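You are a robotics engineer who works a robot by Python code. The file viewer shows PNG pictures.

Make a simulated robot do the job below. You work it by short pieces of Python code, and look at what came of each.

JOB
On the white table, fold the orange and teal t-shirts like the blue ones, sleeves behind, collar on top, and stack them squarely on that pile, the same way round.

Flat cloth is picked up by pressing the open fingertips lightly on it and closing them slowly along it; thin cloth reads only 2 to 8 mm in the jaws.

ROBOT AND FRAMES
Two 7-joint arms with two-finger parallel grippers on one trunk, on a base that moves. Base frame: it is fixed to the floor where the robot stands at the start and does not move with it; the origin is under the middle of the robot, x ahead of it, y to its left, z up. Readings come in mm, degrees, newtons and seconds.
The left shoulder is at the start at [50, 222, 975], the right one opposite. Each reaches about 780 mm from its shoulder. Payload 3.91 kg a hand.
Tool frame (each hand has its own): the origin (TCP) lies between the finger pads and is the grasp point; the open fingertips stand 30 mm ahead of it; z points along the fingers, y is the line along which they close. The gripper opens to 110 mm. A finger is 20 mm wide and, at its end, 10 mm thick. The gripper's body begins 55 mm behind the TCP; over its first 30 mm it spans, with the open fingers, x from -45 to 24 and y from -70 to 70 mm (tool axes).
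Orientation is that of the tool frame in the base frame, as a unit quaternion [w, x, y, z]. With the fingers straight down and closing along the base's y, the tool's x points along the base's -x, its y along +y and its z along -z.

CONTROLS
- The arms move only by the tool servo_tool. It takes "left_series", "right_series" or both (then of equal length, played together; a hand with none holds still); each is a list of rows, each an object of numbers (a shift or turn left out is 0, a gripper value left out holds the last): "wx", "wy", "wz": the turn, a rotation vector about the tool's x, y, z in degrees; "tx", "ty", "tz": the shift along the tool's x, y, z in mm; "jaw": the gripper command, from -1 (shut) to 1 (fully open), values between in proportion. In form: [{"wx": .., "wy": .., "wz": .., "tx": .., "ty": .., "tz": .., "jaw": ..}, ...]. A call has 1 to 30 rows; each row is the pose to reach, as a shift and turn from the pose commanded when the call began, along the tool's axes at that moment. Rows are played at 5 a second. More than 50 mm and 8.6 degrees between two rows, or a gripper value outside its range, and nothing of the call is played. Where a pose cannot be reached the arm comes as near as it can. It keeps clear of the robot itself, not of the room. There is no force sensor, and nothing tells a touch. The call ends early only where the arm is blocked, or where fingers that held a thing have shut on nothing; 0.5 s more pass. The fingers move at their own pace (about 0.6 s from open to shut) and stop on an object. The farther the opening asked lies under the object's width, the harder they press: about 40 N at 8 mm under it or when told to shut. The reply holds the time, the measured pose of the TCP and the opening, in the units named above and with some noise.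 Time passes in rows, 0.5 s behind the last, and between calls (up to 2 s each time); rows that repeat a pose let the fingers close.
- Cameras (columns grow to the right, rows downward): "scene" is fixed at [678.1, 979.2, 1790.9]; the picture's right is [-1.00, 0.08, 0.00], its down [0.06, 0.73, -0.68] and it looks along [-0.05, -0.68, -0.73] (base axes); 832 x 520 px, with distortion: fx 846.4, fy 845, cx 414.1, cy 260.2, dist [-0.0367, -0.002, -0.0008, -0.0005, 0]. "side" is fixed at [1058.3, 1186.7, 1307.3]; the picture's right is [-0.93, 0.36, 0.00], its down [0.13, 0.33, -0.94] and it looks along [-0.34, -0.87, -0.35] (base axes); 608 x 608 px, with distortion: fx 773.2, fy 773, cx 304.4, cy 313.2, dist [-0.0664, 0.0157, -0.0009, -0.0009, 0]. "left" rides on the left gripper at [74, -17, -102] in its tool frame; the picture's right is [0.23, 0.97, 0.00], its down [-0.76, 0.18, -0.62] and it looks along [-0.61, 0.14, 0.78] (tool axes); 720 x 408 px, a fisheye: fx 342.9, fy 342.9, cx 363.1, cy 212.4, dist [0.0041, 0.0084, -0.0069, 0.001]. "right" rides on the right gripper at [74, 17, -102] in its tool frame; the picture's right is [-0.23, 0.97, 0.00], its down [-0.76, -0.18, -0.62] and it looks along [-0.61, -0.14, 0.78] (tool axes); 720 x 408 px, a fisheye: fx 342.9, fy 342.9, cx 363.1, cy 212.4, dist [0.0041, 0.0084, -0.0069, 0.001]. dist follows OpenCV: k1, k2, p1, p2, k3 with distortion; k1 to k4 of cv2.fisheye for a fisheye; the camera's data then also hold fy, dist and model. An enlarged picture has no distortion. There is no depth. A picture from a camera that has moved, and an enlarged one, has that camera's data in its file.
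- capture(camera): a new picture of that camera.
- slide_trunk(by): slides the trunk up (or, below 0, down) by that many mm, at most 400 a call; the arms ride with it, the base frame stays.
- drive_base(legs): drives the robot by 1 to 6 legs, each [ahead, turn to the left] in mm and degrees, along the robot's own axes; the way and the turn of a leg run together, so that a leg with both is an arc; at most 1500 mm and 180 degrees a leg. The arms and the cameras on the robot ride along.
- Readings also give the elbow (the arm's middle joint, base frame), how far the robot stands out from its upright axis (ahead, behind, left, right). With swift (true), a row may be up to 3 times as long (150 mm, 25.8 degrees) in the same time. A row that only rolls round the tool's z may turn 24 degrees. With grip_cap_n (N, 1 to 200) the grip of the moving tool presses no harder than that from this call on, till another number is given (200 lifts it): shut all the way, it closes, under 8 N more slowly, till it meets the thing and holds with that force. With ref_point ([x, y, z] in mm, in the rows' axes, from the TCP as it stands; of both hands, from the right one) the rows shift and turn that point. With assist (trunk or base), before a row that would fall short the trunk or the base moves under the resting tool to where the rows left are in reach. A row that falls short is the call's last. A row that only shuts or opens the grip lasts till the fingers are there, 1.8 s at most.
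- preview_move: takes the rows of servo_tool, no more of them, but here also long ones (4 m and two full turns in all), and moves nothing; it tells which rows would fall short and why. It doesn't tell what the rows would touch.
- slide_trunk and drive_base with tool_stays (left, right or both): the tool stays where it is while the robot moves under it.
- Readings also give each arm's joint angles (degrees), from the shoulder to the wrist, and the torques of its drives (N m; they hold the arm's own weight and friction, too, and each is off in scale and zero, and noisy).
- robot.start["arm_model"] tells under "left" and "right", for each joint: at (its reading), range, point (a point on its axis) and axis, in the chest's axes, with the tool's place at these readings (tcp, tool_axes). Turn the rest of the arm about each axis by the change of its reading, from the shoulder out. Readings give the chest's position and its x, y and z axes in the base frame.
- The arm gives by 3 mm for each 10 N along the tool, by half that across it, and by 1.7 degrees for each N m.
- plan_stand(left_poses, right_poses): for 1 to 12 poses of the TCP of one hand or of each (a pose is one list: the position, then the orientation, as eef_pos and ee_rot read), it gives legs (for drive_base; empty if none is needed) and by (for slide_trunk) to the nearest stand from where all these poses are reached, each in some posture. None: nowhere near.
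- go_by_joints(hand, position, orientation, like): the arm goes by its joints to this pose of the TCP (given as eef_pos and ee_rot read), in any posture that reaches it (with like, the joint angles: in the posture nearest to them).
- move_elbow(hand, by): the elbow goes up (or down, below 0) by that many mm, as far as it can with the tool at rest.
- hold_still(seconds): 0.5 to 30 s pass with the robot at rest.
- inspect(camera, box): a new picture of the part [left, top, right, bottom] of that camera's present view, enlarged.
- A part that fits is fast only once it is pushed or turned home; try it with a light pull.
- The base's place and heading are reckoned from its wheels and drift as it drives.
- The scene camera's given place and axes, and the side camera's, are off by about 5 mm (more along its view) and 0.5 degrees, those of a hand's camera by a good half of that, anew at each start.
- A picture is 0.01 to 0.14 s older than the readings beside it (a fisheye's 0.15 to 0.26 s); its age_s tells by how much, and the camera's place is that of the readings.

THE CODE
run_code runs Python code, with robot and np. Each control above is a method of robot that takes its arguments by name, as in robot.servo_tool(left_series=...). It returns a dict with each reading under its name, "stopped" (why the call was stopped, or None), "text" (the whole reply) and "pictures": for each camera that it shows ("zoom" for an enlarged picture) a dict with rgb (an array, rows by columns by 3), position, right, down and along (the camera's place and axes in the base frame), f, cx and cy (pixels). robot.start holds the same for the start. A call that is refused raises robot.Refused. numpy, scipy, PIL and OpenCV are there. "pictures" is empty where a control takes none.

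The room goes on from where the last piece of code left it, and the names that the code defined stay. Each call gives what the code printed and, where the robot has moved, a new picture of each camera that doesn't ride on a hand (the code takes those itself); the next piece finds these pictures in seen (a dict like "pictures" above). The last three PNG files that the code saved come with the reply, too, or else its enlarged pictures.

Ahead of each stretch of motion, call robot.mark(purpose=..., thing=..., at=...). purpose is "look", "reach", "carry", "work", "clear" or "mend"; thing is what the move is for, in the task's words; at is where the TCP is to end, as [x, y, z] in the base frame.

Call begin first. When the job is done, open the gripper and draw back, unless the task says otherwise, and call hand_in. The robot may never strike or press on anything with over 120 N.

Request:
begin()

```text
The code runs in /workdir/runs/start0.
time_s: 0.0
left_eef_pos: [328.8, 233.6, 1115.1]
left_ee_rot: [0.0, 0.0, 1.0, 0.0]
left_gripper_width: 110.1
left_joint angles: [-11.8, 141.0, 48.3, 93.0, -35.9, 106.5, -140.3]
left_joint torques: [5.82, 3.29, 3.01, -4.19, 0.02, -0.05, 0.03]
left_elbow: [112.0, 398.0, 1208.0]
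right_eef_pos: [464.9, -26.7, 1049.0]
right_ee_rot: [0.0, 0.0, 1.0, 0.0]
right_gripper_width: 110.1
right_joint angles: [135.7, 4.3, -115.9, 59.1, -41.2, 98.4, -132.4]
right_joint torques: [9.29, 1.82, 2.86, -6.22, 0.11, 0.05, -0.01]
right_elbow: [265.0, -227.0, 1182.0]
trunk travel left (down, up): [-217.0, 266.0]
robot x, y, heading: [2.4, -1.1, -0.1]
stands out: [510.0, 290.0, 470.0, 300.0]
chest position: [0.0, 0.0, 974.8]
chest axes: [[1.0, 0.0, 0.0], [0.0, 1.0, 0.0], [0.0, 0.0, 1.0]]
at 0 s; pictures: scene, side
```

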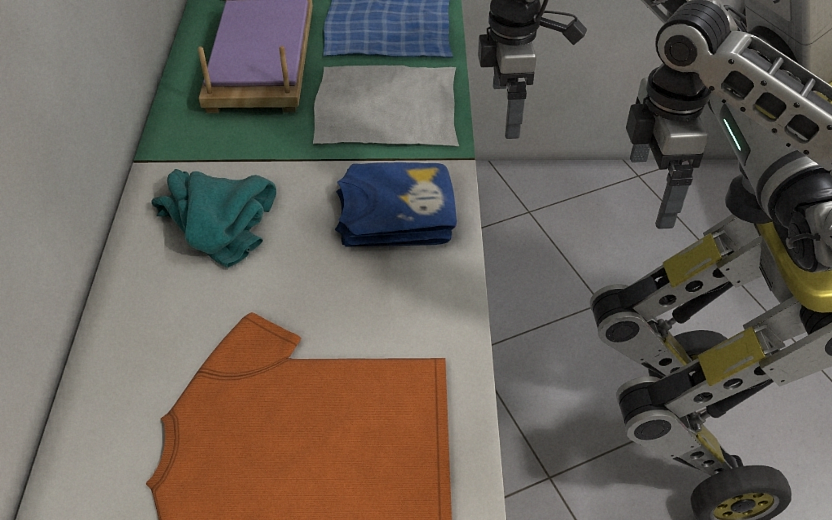

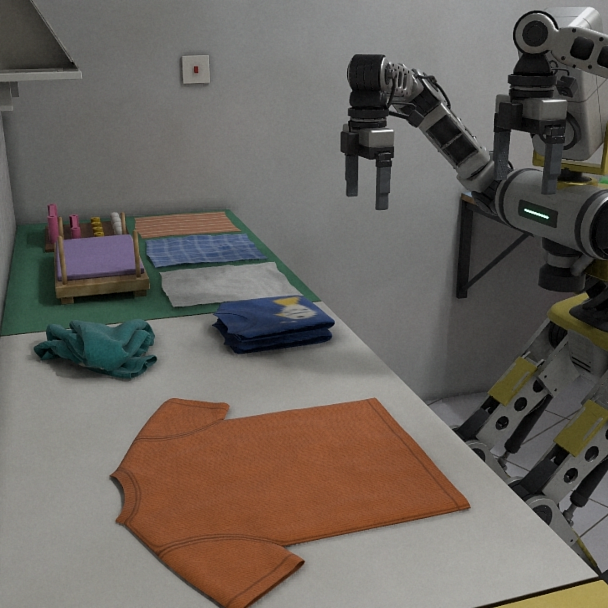

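```python
import numpy as np, cv2
from PIL import Image
s=robot.start
print(s.keys())
for k,v in s['pictures'].items():
    print(k,{a:(b if a!='rgb' else b.shape) for a,b in v.items()})
print(s['arm_model'])
r=robot.inspect(camera='scene',box=[320,140,480,260])
print(r['pictures'].keys())
print({a:(b if a!='rgb' else b.shape) for a,b in r['pictures']['zoom'].items()})
Image.fromarray(r['pictures']['zoom']['rgb']).save('a.png')
r=robot.inspect(camera='side',box=[200,270,350,370])
Image.fromarray(r['pictures']['zoom']['rgb']).save('b.png')
r=robot.inspect(camera='scene',box=[135,150,295,280])
Image.fromarray(r['pictures']['zoom']['rgb']).save('c.png')
```

```text
dict_keys(['stopped', 'text', 'time_s', 'left_eef_pos', 'left_ee_rot', 'left_gripper_width', 'left_joint angles', 'left_joint torques', 'left_elbow', 'right_eef_pos', 'right_ee_rot', 'right_gripper_width', 'right_joint angles', 'right_joint torques', 'right_elbow', 'trunk travel left (down, up)', 'robot x, y, heading', 'stands out', 'chest position', 'chest axes', 'pictures', 'arm_model'])
scene {'position': array([ 678.1,  979.2, 1790.9]), 'right': array([-0.9968,  0.0803,  0.    ]), 'down': array([ 0.0587,  0.7283, -0.6827]), 'along': array([-0.0548, -0.6805, -0.7307]), 'f': 846.4, 'cx': 414.1, 'cy': 260.2, 'fy': 845.0, 'dist': array([-0.0367, -0.002 , -0.0008, -0.0005,  0.    ]), 'model': 'radial', 'age_s': 0.06, 'rgb': (520, 832, 3)}
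right {'position': array([ 390.8,  -10. , 1150.6]), 'right': array([ 0.2278,  0.9738, -0.0016]), 'down': array([ 0.7609, -0.177 ,  0.6242]), 'along': array([ 0.6076, -0.1433, -0.7812]), 'f': 342.9, 'cx': 363.1, 'cy': 212.4, 'fy': 342.9, 'dist': array([ 0.0041,  0.0084, -0.0069,  0.001 ]), 'model': 'fisheye', 'age_s': 0.198, 'rgb': (408, 720, 3)}
left {'position': array([ 254.1,  216.7, 1217.5]), 'right': array([-0.2272,  0.9739, -0.0026]), 'down': array([0.7611, 0.1792, 0.6234]), 'along': array([ 0.6076,  0.1397, -0.7819]), 'f': 342.9, 'cx': 363.1, 'cy': 212.4, 'fy': 342.9, 'dist': array([ 0.0041,  0.0084, -0.0069,  0.001 ]), 'model': 'fisheye', 'age_s': 0.159, 'rgb': (408, 720, 3)}
side {'position': array([1058.3, 1186.7, 1307.3]), 'right': array([-0.931,  0.365,  0.   ]), 'down': array([ 0.1284,  0.3275, -0.9361]), 'along': array([-0.3417, -0.8715, -0.3518]), 'f': 773.2, 'cx': 304.4, 'cy': 313.2, 'fy': 773.0, 'dist': array([-0.0664,  0.0157, -0.0009, -0.0009,  0.    ]), 'model': 'radial', 'age_s': 0.111, 'rgb': (608, 608, 3)}
{'left': {'at': [-11.82, 140.98, 48.33, 92.96, -35.93, 106.49, -140.3], 'range': [[-66.0, 170.0], [-23.0, 147.0], [-147.0, 147.0], [2.0, 144.0], [-164.0, 164.0], [-115.0, 115.0], [-172.0, 172.0]], 'point': [[50.0, 157.8, 0.0], [50.0, 222.2, 0.0], [64.2, 278.4, 67.9], [112.3, 398.0, 232.8], [184.2, 353.6, 274.5], [328.7, 233.7, 330.2], [328.8, 233.7, 275.2]], 'axis': [[0.0, -1.0, 0.0], [0.9788, 0.0, -0.2048], [-0.1591, -0.6296, -0.7605], [0.6454, 0.5165, -0.5627], [-0.7378, 0.6121, -0.2844], [0.6385, 0.7696, -0.0001], [-0.0004, 0.0005, 1.0]], 'slides': [False, False, False, False, False, False, False], 'tcp': [328.8, 233.6, 140.2], 'tool_axes': [[-1.0, -0.0004, -0.0004], [-0.0004, 1.0, -0.0005], [0.0004, -0.0005, -1.0]]}, 'right': {'at': [135.69, 4.32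, -115.91, 59.09, -41.23, 98.38, -132.38], 'range': [[-66.0, 170.0], [-23.0, 147.0], [-147.0, 147.0], [2.0, 144.0], [-164.0, 164.0], [-115.0, 115.0], [-172.0, 172.0]], 'point': [[50.0, -157.8, 0.0], [50.0, -222.2, 0.0], [112.2, -229.0, 63.7], [264.5, -226.7, 207.2], [334.2, -169.9, 235.6], [464.8, -26.8, 264.2], [464.8, -26.8, 209.2]], 'axis': [[0.0, -1.0, 0.0], [0.7155, 0.0, -0.6986], [0.6966, -0.0754, 0.7135], [-0.6206, 0.4358, 0.6519], [0.6668, 0.7307, 0.1463], [-0.7387, 0.6741, -0.0001], [0.0005, 0.0003, -1.0]], 'slides': [False, False, False, False, False, False, False], 'tcp': [464.9, -26.7, 74.2], 'tool_axes': [[-1.0, -0.0001, -0.0005], [-0.0001, 1.0, 0.0003], [0.0005, 0.0003, -1.0]]}}
dict_keys(['zoom'])
{'position': array([ 678.1,  979.2, 1790.9]), 'right': array([-0.9968,  0.0803,  0.    ]), 'down': array([ 0.0587,  0.7283, -0.6827]), 'along': array([-0.0548, -0.6805, -0.7307]), 'f': 3647.2, 'cx': 476.6, 'cy': 519.0, 'age_s': 0.06, 'rgb': (518, 832, 3)}
at 0 s; pictures: a.png, b.png, c.png
```

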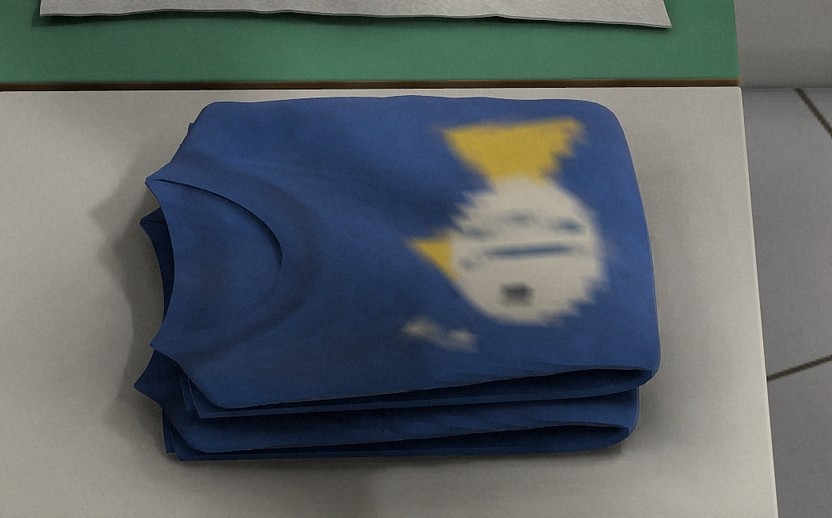

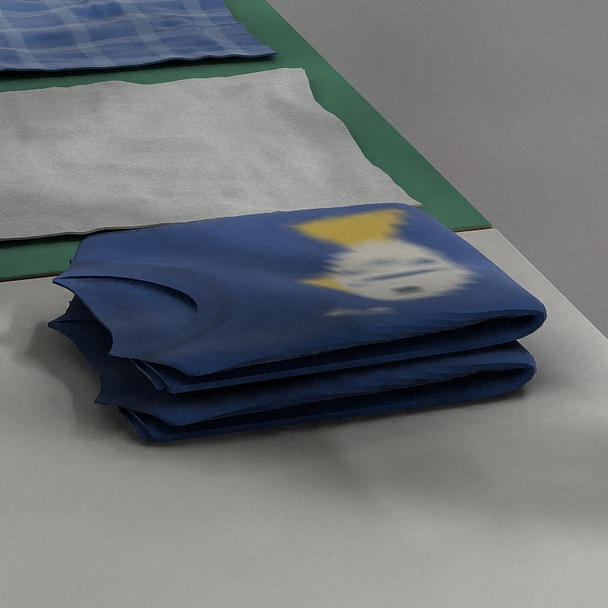

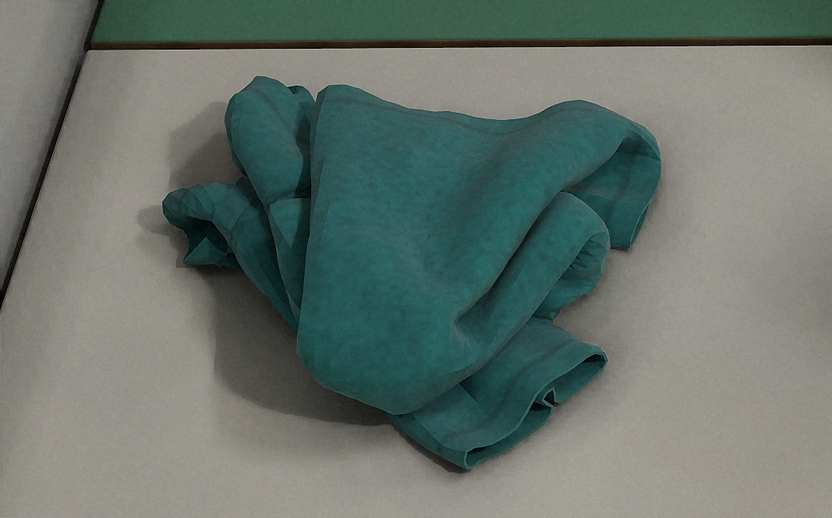

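```python
def ray(p,uv):
    uv=np.array(uv,float).reshape(-1,1,2)
    K=np.array([[p['f'],0,p['cx']],[0,p.get('fy',p['f']),p['cy']],[0,0,1.]])
    m=p.get('model')
    if m=='fisheye': n=cv2.fisheye.undistortPoints(uv,K,np.array(p['dist'],float).reshape(4,1))
    elif m=='radial': n=cv2.undistortPoints(uv,K,np.array(p['dist'],float))
    else: n=cv2.undistortPoints(uv,K,None)
    n=n.reshape(-1,2)
    d=n[:,:1]*p['right']+n[:,1:]*p['down']+p['along']
    return d/np.linalg.norm(d,axis=1,keepdims=True)
def onz(p,uv,z):
    d=ray(p,uv); o=np.array(p['position'])
    t=(z-o[2])/d[:,2]
    return o+t[:,None]*d
def proj(p,P):
    P=np.array(P,float).reshape(-1,3)-p['position']
    c=np.stack([P@p['right'],P@p['down'],P@p['along']],1)
    K=np.array([[p['f'],0,p['cx']],[0,p.get('fy',p['f']),p['cy']],[0,0,1.]])
    m=p.get('model')
    if m=='fisheye':
        r=np.hypot(c[:,0],c[:,1]); th=np.arctan2(r,c[:,2]); k=p['dist']
        td=th*(1+k[0]*th**2+k[1]*th**4+k[2]*th**6+k[3]*th**8)
        return np.stack([K[0,0]*td*c[:,0]/np.maximum(r,1e-9)+K[0,2],K[1,1]*td*c[:,1]/np.maximum(r,1e-9)+K[1,2]],1)
    u,_=cv2.projectPoints(c.reshape(-1,1,3),np.zeros(3),np.zeros(3),K,np.array(p['dist'],float) if m=='radial' else None)
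    return u.reshape(-1,2)
def tri(*obs):
    A=np.zeros((3,3));b=np.zeros(3);L=[]
    for p,uv in obs:
        d=ray(p,uv)[0];o=np.array(p['position']);M=np.eye(3)-np.outer(d,d);A+=M;b+=M@o;L.append((o,M))
    X=np.linalg.solve(A,b)
    return X.round(1),[round(float(np.linalg.norm(M@(X-o))),1) for o,M in L]
def save(p,n,sc=1):
    im=Image.fromarray(p['rgb'] if isinstance(p,dict) else p)
    if sc!=1: im=im.resize((int(im.width*sc),int(im.height*sc)),Image.LANCZOS)
    im.save(n)
def zoom(cam,box,n=None):
    p=robot.inspect(camera=cam,box=box)['pictures']['zoom']
    if n: save(p,n)
    return p
def cap(cam):
    return robot.capture(camera=cam)['pictures'][cam]
S0=s['pictures']
save(S0['left'],'a.png',1.5);save(S0['right'],'b.png',1.5)
z1=zoom('side',[90,380,490,608],'c.png')
np.set_printoptions(suppress=True,precision=1,linewidth=150)
for a,b in [((445,358),(376,398)),((251,313),(174,398)),((301,338),(228,404)),((163,417),(110,475)),((147,484),(116,522)),((475,160),(322,302)),((290,358),(223,419))]:
    print(tri((S0['scene'],a),(S0['side'],b)))
```

```text
(array([569.2, 233. , 768.6]), [3.3, 3.3])
(array([860.5, 125.7, 772.2]), [4.0, 4.0])
(array([785.9, 176.9, 770.6]), [0.1, 0.1])
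(array([980.6, 298.5, 762.8]), [0.9, 0.9])
(array([989.3, 403.8, 763.1]), [1.2, 1.2])
(array([ 464. , -231.8,  755.6]), [1.9, 1.9])
(array([802.8, 208.6, 764.3]), [0.1, 0.1])
at 0 s; pictures: a.png, b.png, c.png
```

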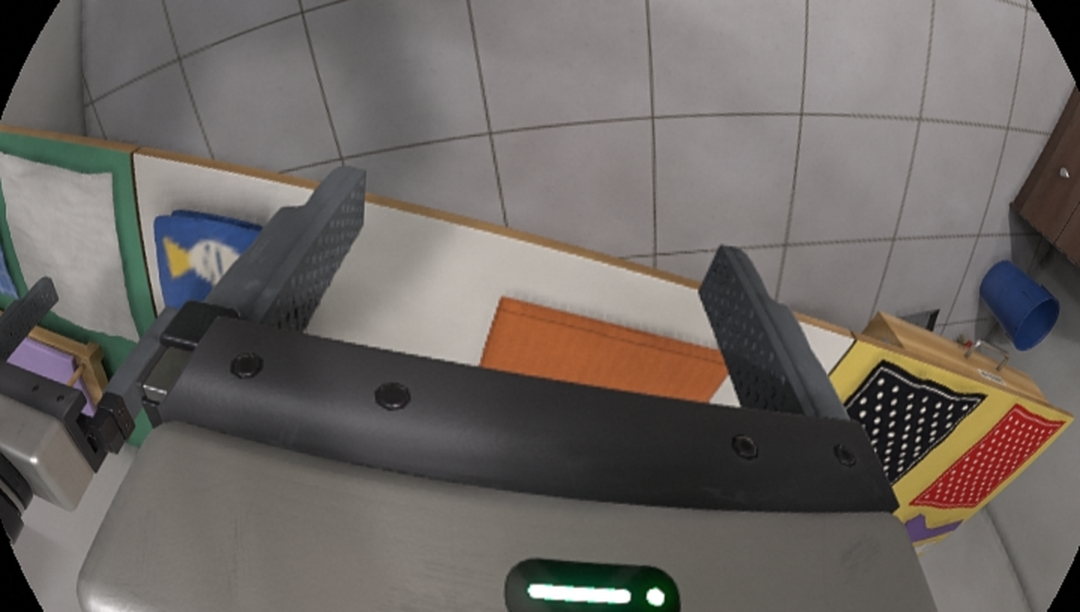

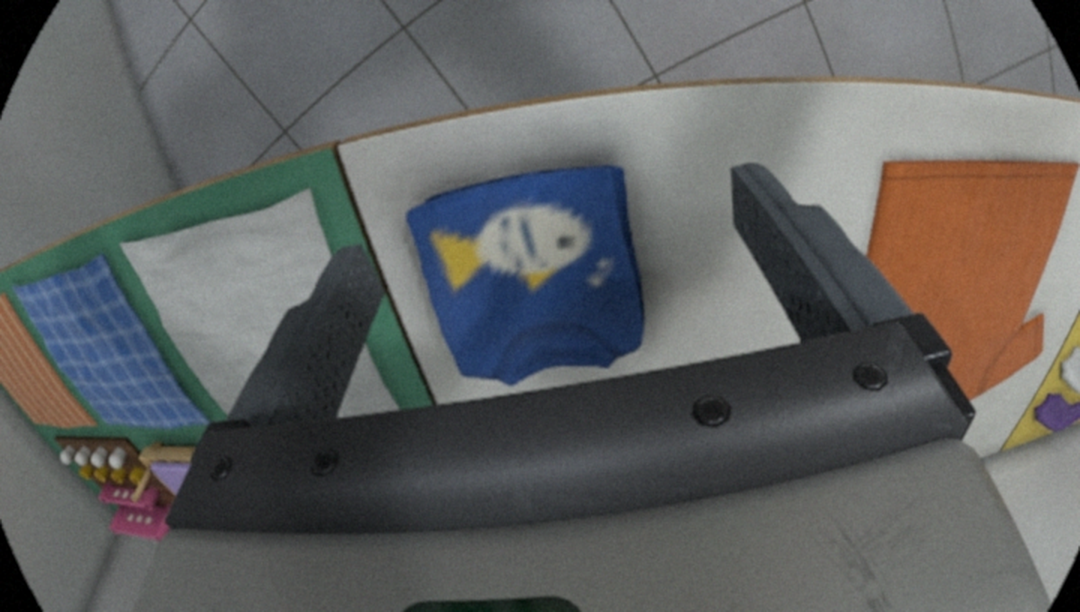

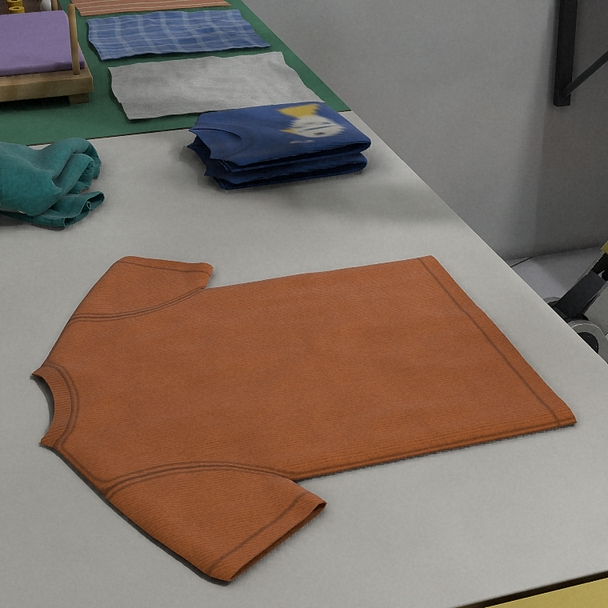

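```python
z1=zoom('side',[95,455,175,535],'a.png')
z2=zoom('scene',[120,390,280,510],'b.png')
z3=zoom('side',[20,295,170,395],'c.png')
```

```text
at 0 s; pictures: a.png, b.png, c.png
```

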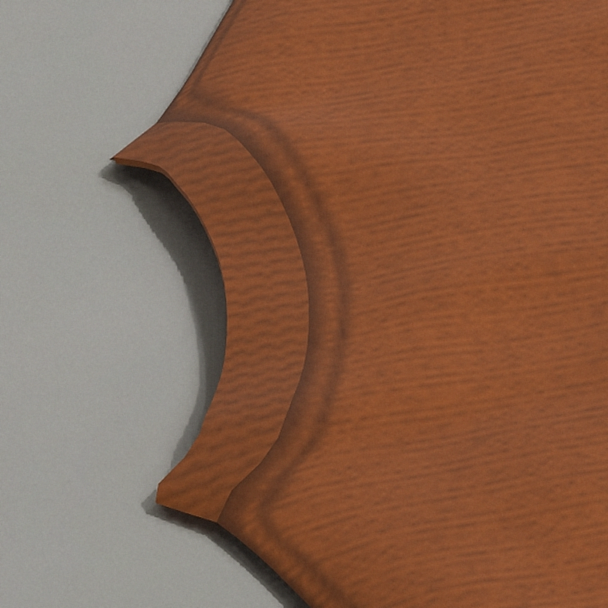

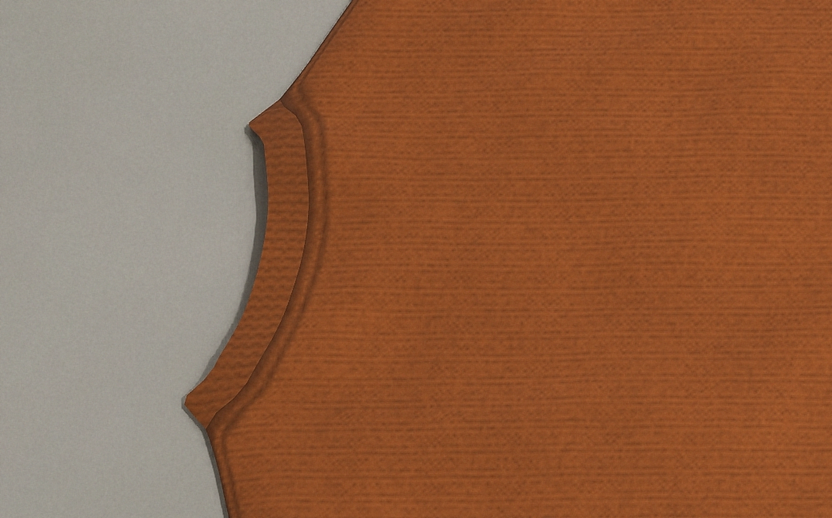

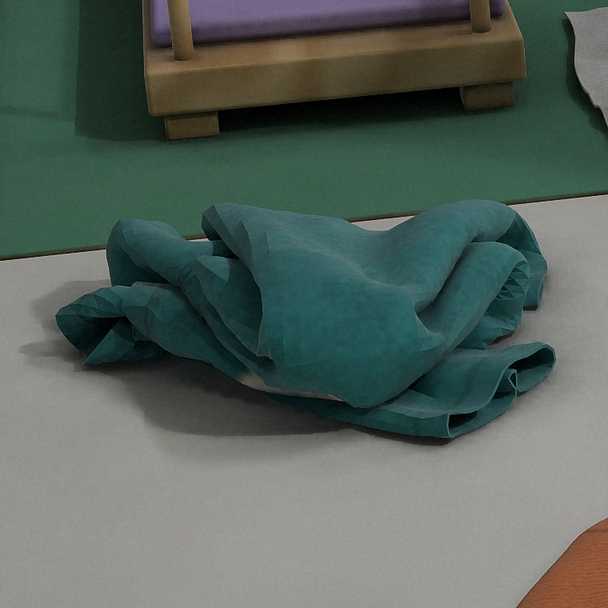

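```python
L0,R0,C0,D0=S0['left'],S0['right'],S0['scene'],S0['side']
f=lambda a,b:(a/1.5-0.17,b/1.5-0.17)
print(tri((R0,f(337,144)),(L0,f(135,151)),(C0,(475,160)),(D0,(322,302))))
print(tri((R0,f(337,144)),(L0,f(135,151))))
print(tri((R0,f(885,161)),(L0,f(501,297)),(C0,(445,358)),(D0,(376,398))))
print(tri((R0,f(885,161)),(L0,f(501,297))))
print(tri((R0,f(1077,163)),(D0,(470,508))))
print(tri((L0,f(857,337)),(D0,(601,575))))
print(tri((R0,f(311,189)),(L0,f(112,173)),(C0,(459,146))))
print(tri((R0,f(311,189)),(L0,f(112,173))))
def ortho(p,z,x0=420,x1=1120,y0=-300,y1=800,sc=1.0):
    # picture up = +x, picture left = +y
    xs=x1-np.arange(int((x1-x0)*sc))/sc; ys=y1-np.arange(int((y1-y0)*sc))/sc
    X,Y=np.meshgrid(xs,ys,indexing='ij')
    uv=proj(p,np.stack([X.ravel(),Y.ravel(),np.full(X.size,z)],1)).reshape(X.shape+(2,)).astype(np.float32)
    im=cv2.remap(p['rgb'],uv[...,0],uv[...,1],cv2.INTER_CUBIC)
    return im
def grid(im,x0=420,x1=1120,y0=-300,y1=800,sc=1.0,st=50):
    im=im.copy();ov=im.copy()
    for x in range(int(np.ceil(x0/st))*st,int(x1),st):
        r=int((x1-x)*sc);cv2.line(ov,(0,r),(im.shape[1],r),(255,255,255),1)
    for y in range(int(np.ceil(y0/st))*st,int(y1),st):
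        c=int((y1-y)*sc);cv2.line(ov,(c,0),(c,im.shape[0]),(255,255,255),1)
    im=cv2.addWeighted(im,0.75,ov,0.25,0)
    for x in range(int(np.ceil(x0/st))*st,int(x1),st):
        cv2.putText(im,str(x),(2,int((x1-x)*sc)+4),cv2.FONT_HERSHEY_SIMPLEX,0.4,(255,255,0),1)
    for y in range(int(np.ceil(y0/st))*st,int(y1),st):
        cv2.putText(im,str(y),(int((y1-y)*sc)-12,12),cv2.FONT_HERSHEY_SIMPLEX,0.4,(255,255,0),1)
    return im
save(grid(ortho(C0,762)),'a.png');save(grid(ortho(D0,762)),'b.png');save(grid(ortho(R0,762)),'c.png')
```

```text
(array([ 473.2, -203.2,  770.6]), [1.7, 3.3, 9.1, 4.8])
(array([ 474.8, -202.5,  767.6]), [0.8, 0.8])
(array([574.1, 244.7, 780.2]), [2.8, 2.2, 4.8, 6.3])
(array([571.5, 242.8, 787.1]), [0.6, 0.6])
(array([599.3, 549.3, 777.4]), [0.5, 0.5])
(array([535.4, 698.8, 772.9]), [0.9, 0.9])
(array([ 496.9, -229.6,  790.1]), [0.7, 3.8, 3.6])
(array([ 501.3, -237.2,  777.7]), [0.1, 0.1])
at 0 s; pictures: a.png, b.png, c.png
```

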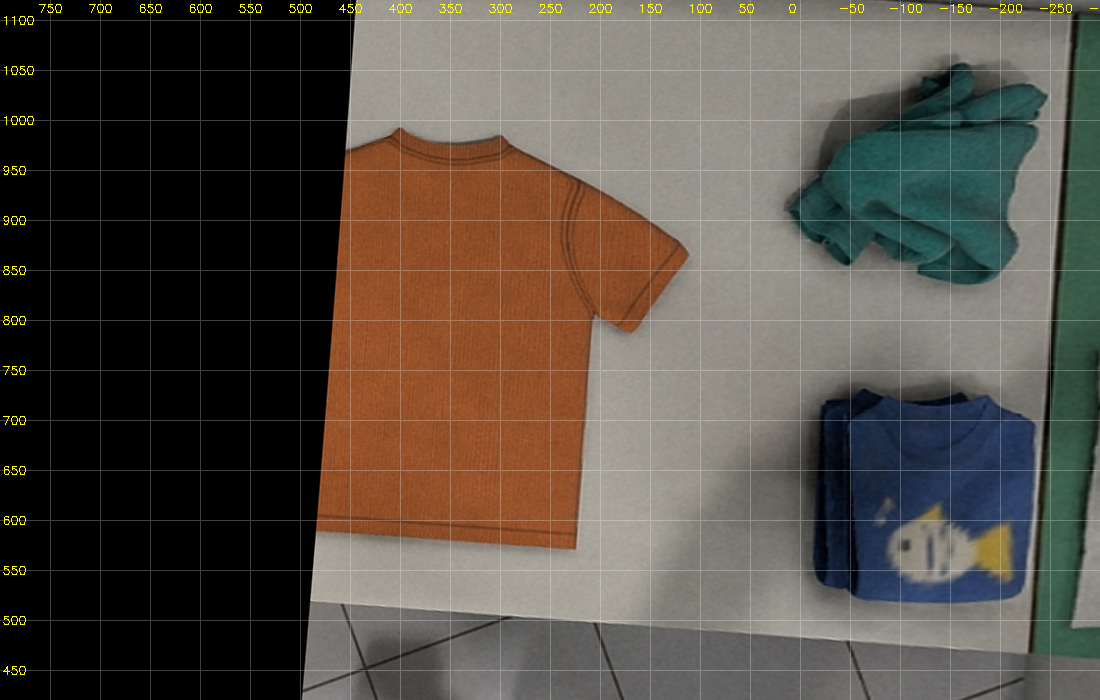

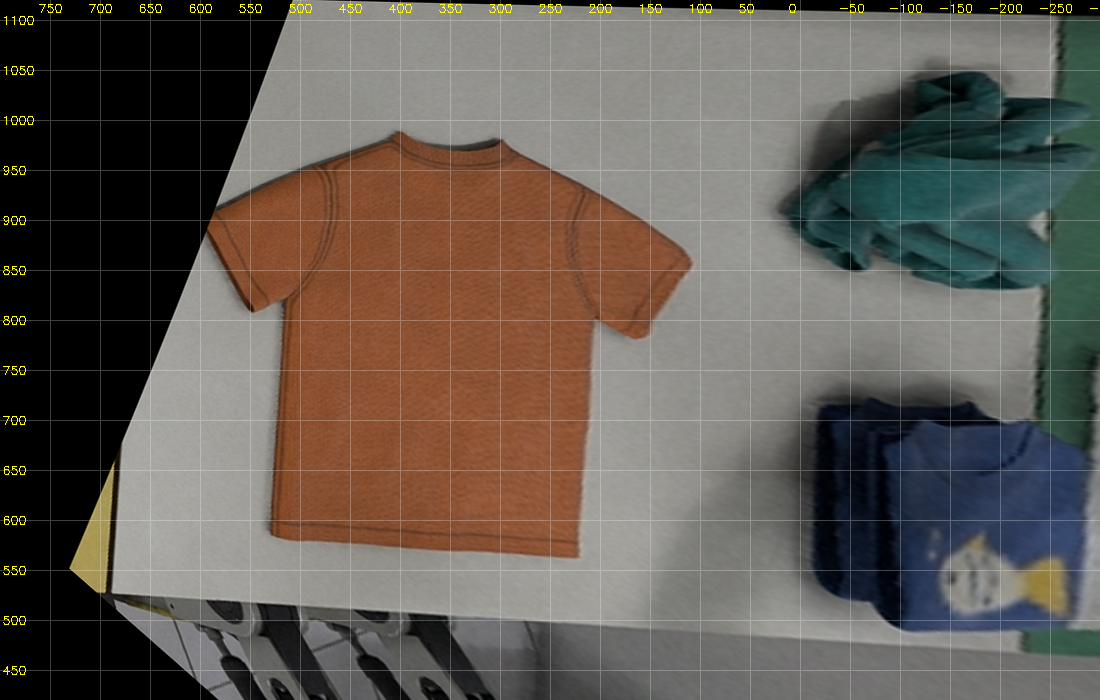

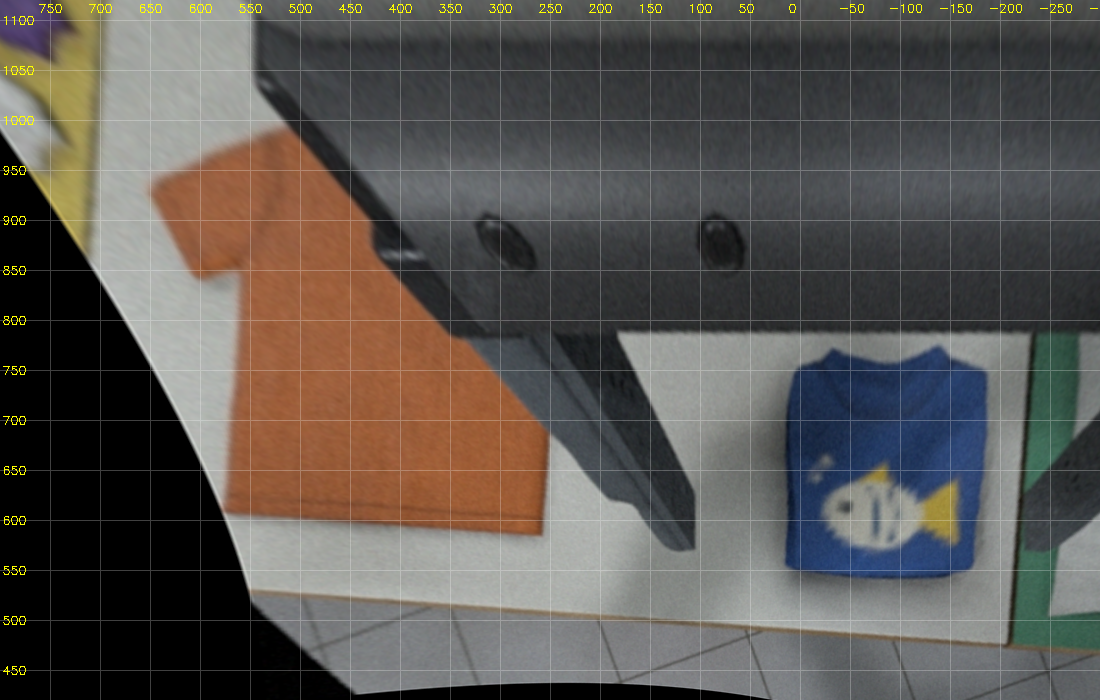

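```python
from scipy.spatial.transform import Rotation as Rot
def Rq(q): return Rot.from_quat([q[1],q[2],q[3],q[0]]).as_matrix()
def tips(st,h):
    P=np.array(st[h+'_eef_pos']);R=Rq(st[h+'_ee_rot']);w=st[h+'_gripper_width']/2
    return np.array([P+R@np.array([x,sg*(w+t),30]) for sg in(-1,1) for t in (0,10) for x in(-10,10)])
def mark(p,P,col=(255,0,0),im=None):
    im=p['rgb'].copy() if im is None else im
    for u in proj(p,P):
        if np.all(np.abs(u)<1e4): cv2.circle(im,tuple(np.round(u).astype(int).tolist()),2,col,-1)
    return im
Z={}
Z['cR']=zoom('scene',[450,70,582,152]);Z['cL']=zoom('scene',[590,150,730,238])
Z['dR']=zoom('side',[320,125,420,225]);Z['dL']=zoom('side',[475,110,575,210])
save(np.vstack([mark(Z['cR'],tips(s,'right'))[:500],mark(Z['cL'],tips(s,'left'))[:518]]),'a.png')
save(np.hstack([mark(Z['dR'],tips(s,'right')),mark(Z['dL'],tips(s,'left'))]),'b.png')
save(np.vstack([mark(L0,tips(s,'left')),mark(R0,tips(s,'right'))]),'c.png',1.5)
for k in Z: print(k,Z[k]['rgb'].shape,proj(Z[k],tips(s,'right' if k[1]=='R' else 'left')).round(0).tolist())
```

```text
cR (518, 832, 3) [[255.0, 144.0], [336.0, 140.0], [249.0, 120.0], [330.0, 116.0], [323.0, 428.0], [409.0, 423.0], [330.0, 455.0], [416.0, 451.0]]
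cL (518, 832, 3) [[228.0, 93.0], [318.0, 88.0], [216.0, 63.0], [306.0, 58.0], [365.0, 446.0], [462.0, 441.0], [379.0, 481.0], [476.0, 475.0]]
dR (608, 608, 3) [[172.0, 409.0], [232.0, 404.0], [159.0, 403.0], [218.0, 398.0], [335.0, 484.0], [398.0, 478.0], [350.0, 491.0], [414.0, 486.0]]
dL (608, 608, 3) [[134.0, 403.0], [198.0, 398.0], [112.0, 397.0], [176.0, 392.0], [400.0, 481.0], [468.0, 475.0], [426.0, 489.0], [494.0, 483.0]]
at 0 s; pictures: a.png, b.png, c.png
```

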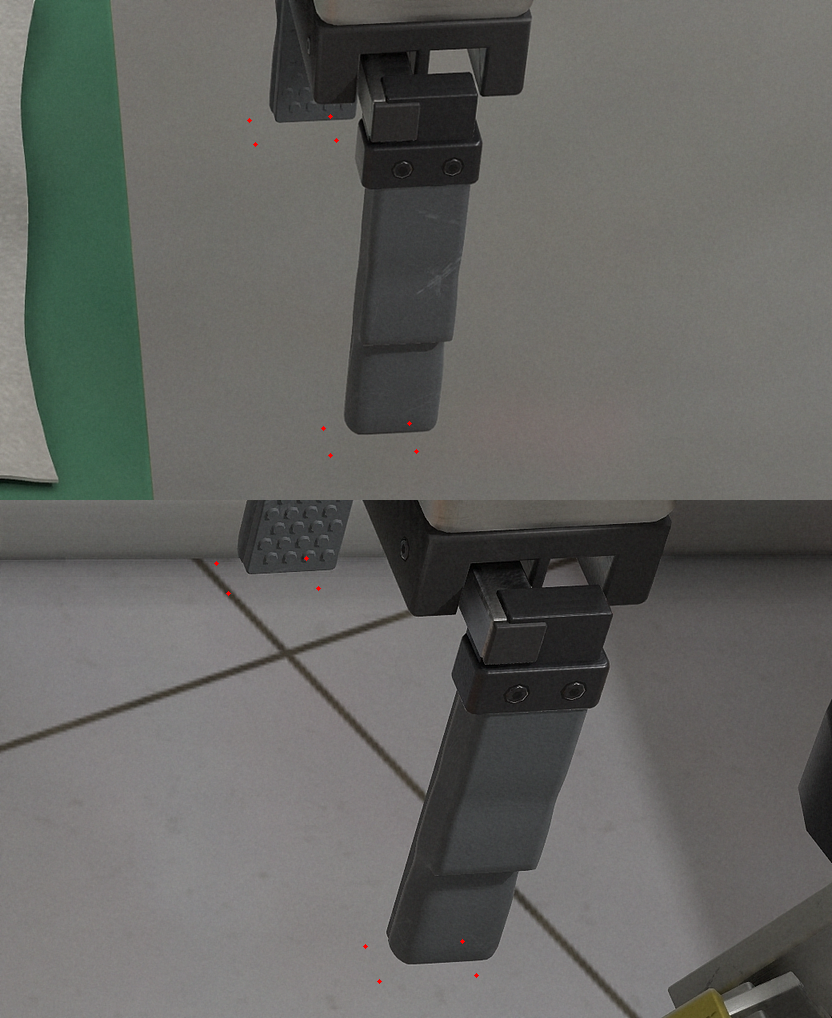

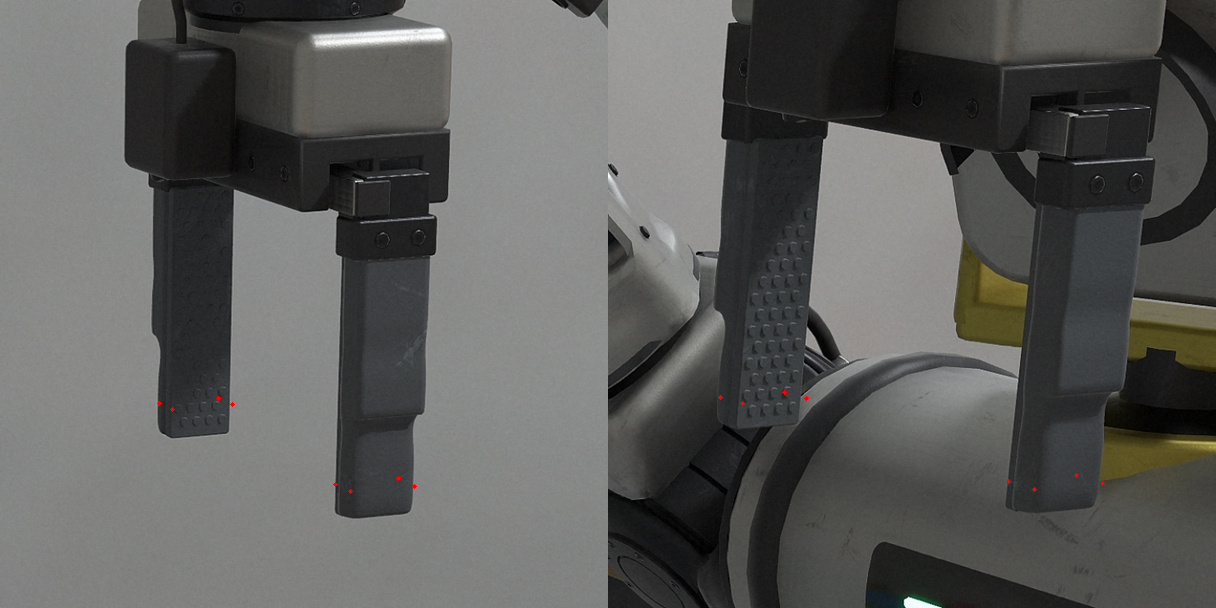

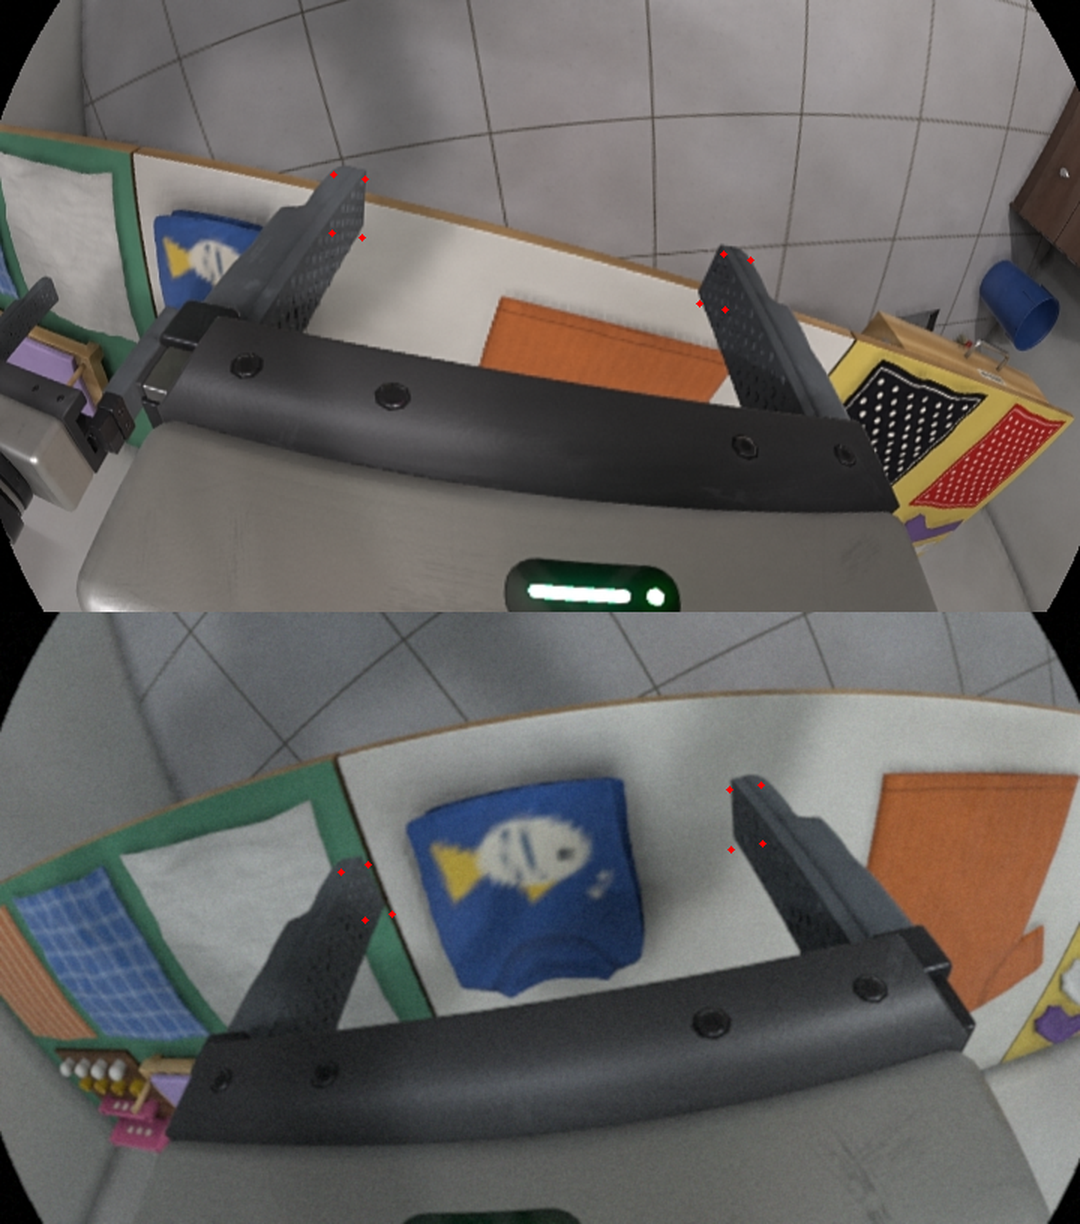

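```python
def zat(cam,p0,P,half=20):
    u=proj(p0,P)[0]; H,W=p0['rgb'].shape[:2]
    hw=half*W/H
    l=int(np.clip(u[0]-hw,0,W-2*hw));t=int(np.clip(u[1]-half,0,H-2*half))
    return zoom(cam,[l,t,int(l+2*hw),int(t+2*half)])
def crop(p,P,h=100):
    u=proj(p,P)[0];im=cv2.copyMakeBorder(p['rgb'],400,400,400,400,cv2.BORDER_CONSTANT)
    c=np.round(u).astype(int)
    o=im[c[1]-h+400:c[1]+h+400,c[0]-h+400:c[0]+h+400].copy()
    return o,c-h
PT={'A':[473,-203,772],'hemR':[574,240,778],'hemL':[597,545,778],'B':[533,698,773],'cloth':[499,-232,778],'colL':[990,408,775],'slL':[815,565,778]}
vis={'scene':['A','hemR','cloth','colL'],'side':['A','hemR','hemL','B','cloth','colL','slL'],'left':['A','hemR','B','cloth'],'right':['A','hemR','hemL','cloth','slL']}
ZZ={};rows=[]
for cam in vis:
    row=[]
    for k in PT:
        if k in vis[cam]:
            p=zat(cam,S0[cam],PT[k],45); o,off=crop(p,PT[k]); ZZ[cam,k]=(p,off)
        else: o=np.zeros((200,200,3),np.uint8)
        row.append(o)
    rows.append(np.hstack(row))
save(np.vstack(rows),'a.png')
for cam,uvs in [('scene',[(528,212),(638,175),(550,477)]),('left',[f(492,132),f(654,116),f(805,114),f(93,101),f(343,161),f(302,12)]),('right',[f(287,131),f(656,78),f(401,27),f(190,19)])]:
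    print(cam,onz(S0[cam],uvs,0))
```

```text
scene [[  179.9  -862.2    -0. ]
 [ -202.3 -1004.2     0. ]
 [  282.2    31.2     0. ]]
left [[  662.5   176.4     0. ]
 [  527.    548.8     0. ]
 [  392.8   931.      0. ]
 [  694.5 -1082.6     0. ]
 [  808.1  -198.      0. ]
 [  426.7  -337.1     0. ]]
right [[ 564.7 -705.3    0. ]
 [ 673.3  176.2    0. ]
 [ 425.  -340.7    0. ]
 [ 187.1 -845.9    0. ]]
at 0 s; pictures: a.png
```

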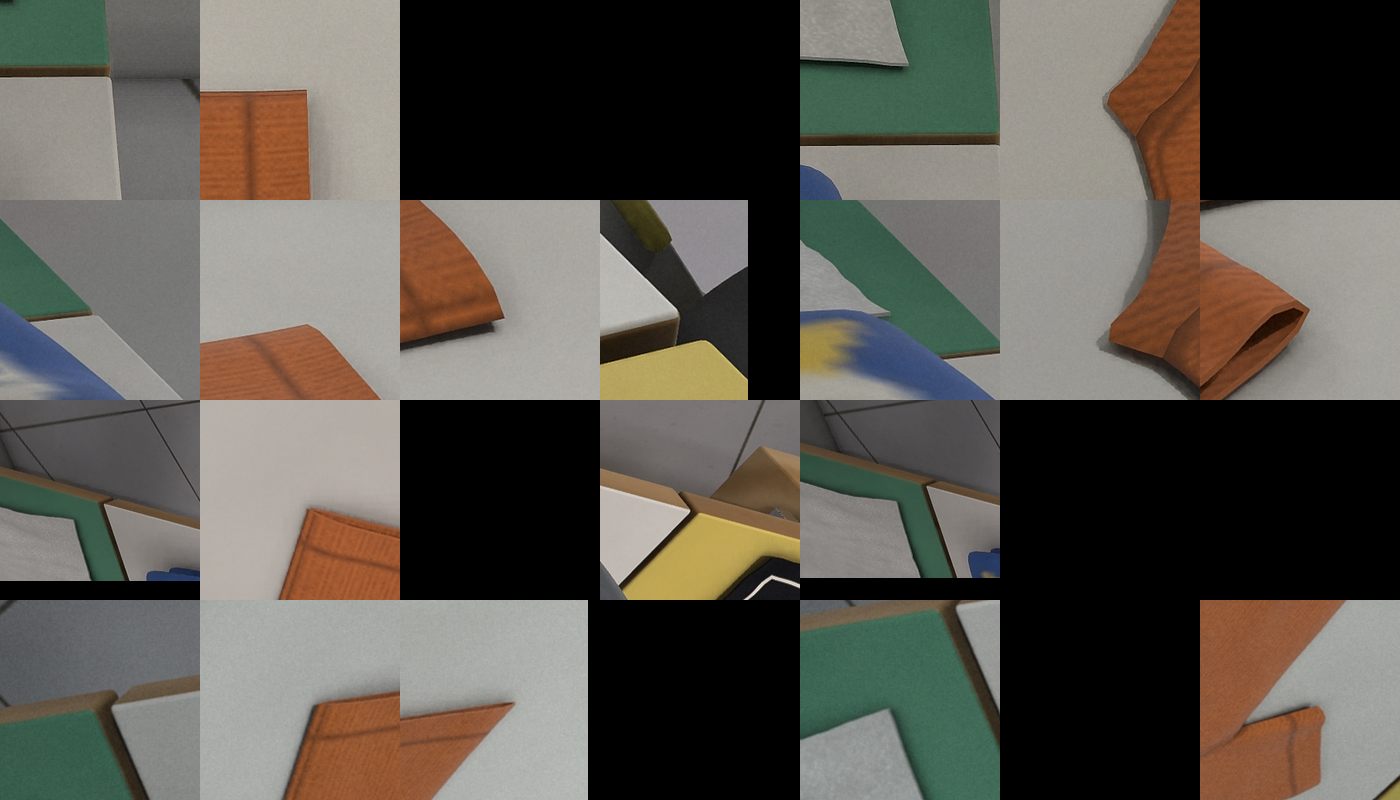

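```python
from scipy.optimize import least_squares
obs_px={'scene':{'A':(110,77),'hemR':(107,91),'cloth':(108,66),'colL':(108,100)},
'side':{'A':(99,116),'hemR':(108,125),'hemL':(104,118),'B':(78,115),'cloth':(90,114),'colL':(110,136),'slL':(109,112)},
'left':{'A':(107,104),'hemR':(109,110),'B':(90,111),'cloth':(108,102)},
'right':{'A':(112,106),'hemR':(116,106),'hemL':(114,103),'cloth':(90,109),'slL':(123,110)}}
OB=[]
for cam in obs_px:
    for k,uv in obs_px[cam].items():
        p,off=ZZ[cam,k]; OB.append((cam,p,k,np.array(uv)+off, 0.0008 if cam in('scene','side') else 0.0015))
def TP(h,v): return np.array(s[h+'_eef_pos'])+Rq(s[h+'_ee_rot'])@np.array(v,float)
FIX=[('scene',Z['cR'],TP('right',[0,-55,30]),(315,121)),('scene',Z['cR'],TP('right',[0,64,29.5]),(393,433)),
('scene',Z['cL'],TP('left',[0,-55,30]),(293,71)),('scene',Z['cL'],TP('left',[0,64,29.5]),(445,462)),
('side',Z['dR'],TP('right',[0,-55,30]),(199,435)),('side',Z['dR'],TP('right',[0,63,30]),(381,516)),
('side',Z['dL'],TP('left',[0,-55,30]),(158,427)),('side',Z['dL'],TP('left',[0,63,30]),(456,510)),
('left',L0,TP('left',[9.5,-55,30]),f(366,171)),('left',L0,TP('left',[9.5,55,30]),f(719,246)),('left',L0,TP('left',[-9.5,55,30]),f(698,291)),
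('right',R0,TP('right',[9.5,55,30]),f(731,167)),('right',R0,TP('right',[9.5,-55,30]),f(361,245))]
OB+= [('scene',C0,'F1',(528,212),0.0015),('right',R0,'F1',f(190,19),0.003),('left',L0,'F2',f(492,132),0.002),('right',R0,'F2',f(656,78),0.003),('left',L0,'F3',f(302,12),0.003),('right',R0,'F3',f(401,27),0.003)]
PT0=dict(PT);PT0.update(F1=[183,-850,0],F2=[667,176,0],F3=[426,-339,0])
keys=list(PT0);cams=['scene','side','left','right']
def corr(p,c):
    # c: rotvec (rad) and shift, in the camera's own axes (right, down, along)
    M=np.stack([p['right'],p['down'],p['along']],1);M2=M@Rot.from_rotvec(c[:3]).as_matrix()
    q=dict(p);q['right'],q['down'],q['along']=M2[:,0],M2[:,1],M2[:,2];q['position']=p['position']+M@c[3:];return q
def res(x):
    C={c:x[6*i:6*i+6] for i,c in enumerate(cams)};P={k:x[25+3*i:28+3*i] for i,k in enumerate(keys)};zt=x[24];r=[]
    for cam,p,k,uv,sg in OB: r+=list((proj(corr(p,C[cam]),P[k])[0]-uv)/p['f']/sg)
    for cam,p,X,uv in FIX: r+=list((proj(corr(p,C[cam]),X)[0]-uv)/p['f']/(0.001 if cam in('scene','side') else 0.008))
    for c in cams:
        k=1 if c in('scene','side') else 0.6
        r+=list(C[c][:3]/np.radians(0.45*k))+list(C[c][3:]/(np.array([4,4,8])*k))
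    for k in('F1','F2','F3'): r.append(P[k][2]/1)
    r+=[(P['A'][2]-zt)/0.5,(P['B'][2]-zt)/0.5,(P['cloth'][2]-zt-2)/3,(P['hemR'][2]-zt-5)/2,(P['hemL'][2]-zt-5)/2,(P['colL'][2]-zt-5)/3]
    return np.array(r)
x0=np.r_[np.zeros(24),775,np.ravel([PT0[k] for k in keys])]
o=least_squares(res,x0,x_scale='jac',loss='soft_l1')
CC={c:o.x[6*i:6*i+6] for i,c in enumerate(cams)}
cov=np.linalg.inv(o.jac.T@o.jac)
print('table z',o.x[24],np.sqrt(cov[24,24]))
for c in cams: print(c,np.degrees(CC[c][:3]).round(2).tolist(),CC[c][3:])
for i,k in enumerate(keys): print(k,o.x[25+3*i:28+3*i])
print(res(o.x))
```

```text
table z 779.0211769330174 1.3708184917548962
scene [-0.35, -0.22, 0.08] [ 0.  -3.8  0.8]
side [0.16, 0.01, 0.3] [-1.  -4.8  0.5]
left [-0.05, -0.06, -0.1] [ 0.5  3.2 -4.4]
right [0.13, 0.06, -0.07] [0.7 2.3 2.8]
A [ 476.7 -196.6  779.1]
hemR [577.8 244.  783. ]
hemL [599.3 545.4 783.1]
B [541.1 696.9 779. ]
cloth [ 502.6 -232.6  782.5]
colL [990.5 415.9 783.4]
slL [817.1 568.1 787.8]
F1 [ 191.3 -845.1   -0. ]
F2 [668.3 175.6  -0. ]
F3 [ 427.7 -340.7    0. ]
[ 0.   0.2 -0.3 -1.  -0.4  0.9 -0.   0.   0.  -0.  -1.8  0.   0.4 -0.2 -0.2  0.   0.1  0.8  0.  -0.1  0.   0.   0.9  0.1  0.3 -0.5  0.2 -0.1 -9.7
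  0.  -1.2  0.1  0.3 -0.3 -0.   0.2  1.1 -0.2 -0.   0.   0.4 -0.   0.1  0.4  0.1  1.  -0.6 -1.4  0.3 -0.4 -0.1  0.4  0.1  0.2 -0.1 -0.5  0.1  0.7
  0.5 -0.6  0.5 -0.1 -0.5 -0.2  1.5 -0.2 -0.3 -0.   0.9  0.4 -0.4  0.  -0.6  0.4 -0.6  0.7  0.4  0.2 -0.8 -0.5  0.2  0.  -0.9  0.1  0.4  0.   0.7
 -0.2 -1.2  0.1 -0.2 -0.2 -0.4  0.2  1.3 -0.9  0.5  0.2 -0.3  0.3  1.   0.6 -0.  -0.   0.   0.2 -0.   0.5 -0.5 -0.5 -0.2]
at 0 s; pictures: none, as the robot has not moved
```

```python
ZT=779.0
th=np.arctan2(64.4,893.5)
U=np.array([np.cos(th),-np.sin(th),0]);V=np.array([np.sin(th),np.cos(th),0]);O=np.array([476.7,-196.6,ZT])
TM=np.stack([U,V,[0,0,1.]],1)
def W(u,v=None,h=None):
    a=np.array(u,float) if v is None else np.array([u,v,h],float)
    return O+a@TM.T
def T(P): return (np.array(P,float)-O)@TM
def cc(cam,p): return corr(p,CC[cam])
def cap(cam): return cc(cam,robot.capture(camera=cam)['pictures'][cam])
def zoom(cam,box,n=None):
    p=cc(cam,robot.inspect(camera=cam,box=[int(b) for b in box])['pictures']['zoom'])
    if n: save(p,n)
    return p
def top(p,h=4,u0=-30,u1=670,v0=-50,v1=950,sc=1.2,g=True,st=50):
    us=u1-np.arange(int((u1-u0)*sc))/sc; vs=v1-np.arange(int((v1-v0)*sc))/sc
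    X,Y=np.meshgrid(us,vs,indexing='ij')
    P=W(np.stack([X.ravel(),Y.ravel(),np.full(X.size,h)],1))
    uv=proj(p,P).reshape(X.shape+(2,)).astype(np.float32)
    im=cv2.remap(p['rgb'],uv[...,0],uv[...,1],cv2.INTER_CUBIC)
    return grid(im,u0,u1,v0,v1,sc,st) if g else im
def tp(p,uv,h=4): return T(onz(p,uv,ZT+h))
def ttri(*o):
    X,e=tri(*o);return T(X).round(1),e
C1=cap('scene');D1=cap('side');R1=cap('right')
save(top(C1),'a.png');save(top(D1),'b.png')
pb1=zoom('scene',[320,140,480,260]);pb2=zoom('side',[200,270,350,370])
print('collar tips',ttri((pb1,(146,181)),(pb2,(52,281))),ttri((pb1,(151,346)),(pb2,(109,355))))
print('low collar tips',ttri((pb1,(140,220)),(pb2,(48,324))),ttri((pb1,(134,386)),(pb2,(95,402))))
print('fish eye',ttri((pb1,(516,293)),(pb2,(407,290)),(R1,f(566,241))))
print('fold near corner top',ttri((pb1,(655,372)),(pb2,(545,316))),'low',ttri((pb1,(633,432)),(pb2,(534,371))))
print('shoulder near',ttri((pb1,(221,408)),(pb2,(190,374))),'bottom corner',ttri((pb1,(180,460)),(pb2,(157,443))))
save(top(R1,h=50,u0=0,u1=320,v0=-20,v1=280,sc=3,st=20),'c.png')
```

```text
collar tips (array([244.9,  93.2,  33.4]), [0.2, 0.2]) (array([238.2, 185.2,  31.3]), [0.2, 0.2])
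low collar tips (array([248.4,  95. ,  13.6]), [0.1, 0.1]) (array([245.8, 187.2,  11.3]), [0.1, 0.1])
fish eye (array([ 97.2, 164.6,  37.2]), [0.8, 0.7, 1.5])
fold near corner top (array([ 45.6, 202.5,  32.5]), [0.2, 0.2]) low (array([ 54. , 213.4,  11.4]), [0.6, 0.6])
shoulder near (array([210.2, 219.2,  32. ]), [0.6, 0.6]) bottom corner (array([226.6, 219.4,   3.1]), [0.5, 0.5])
at 0 s; pictures: a.png, b.png, c.png
```

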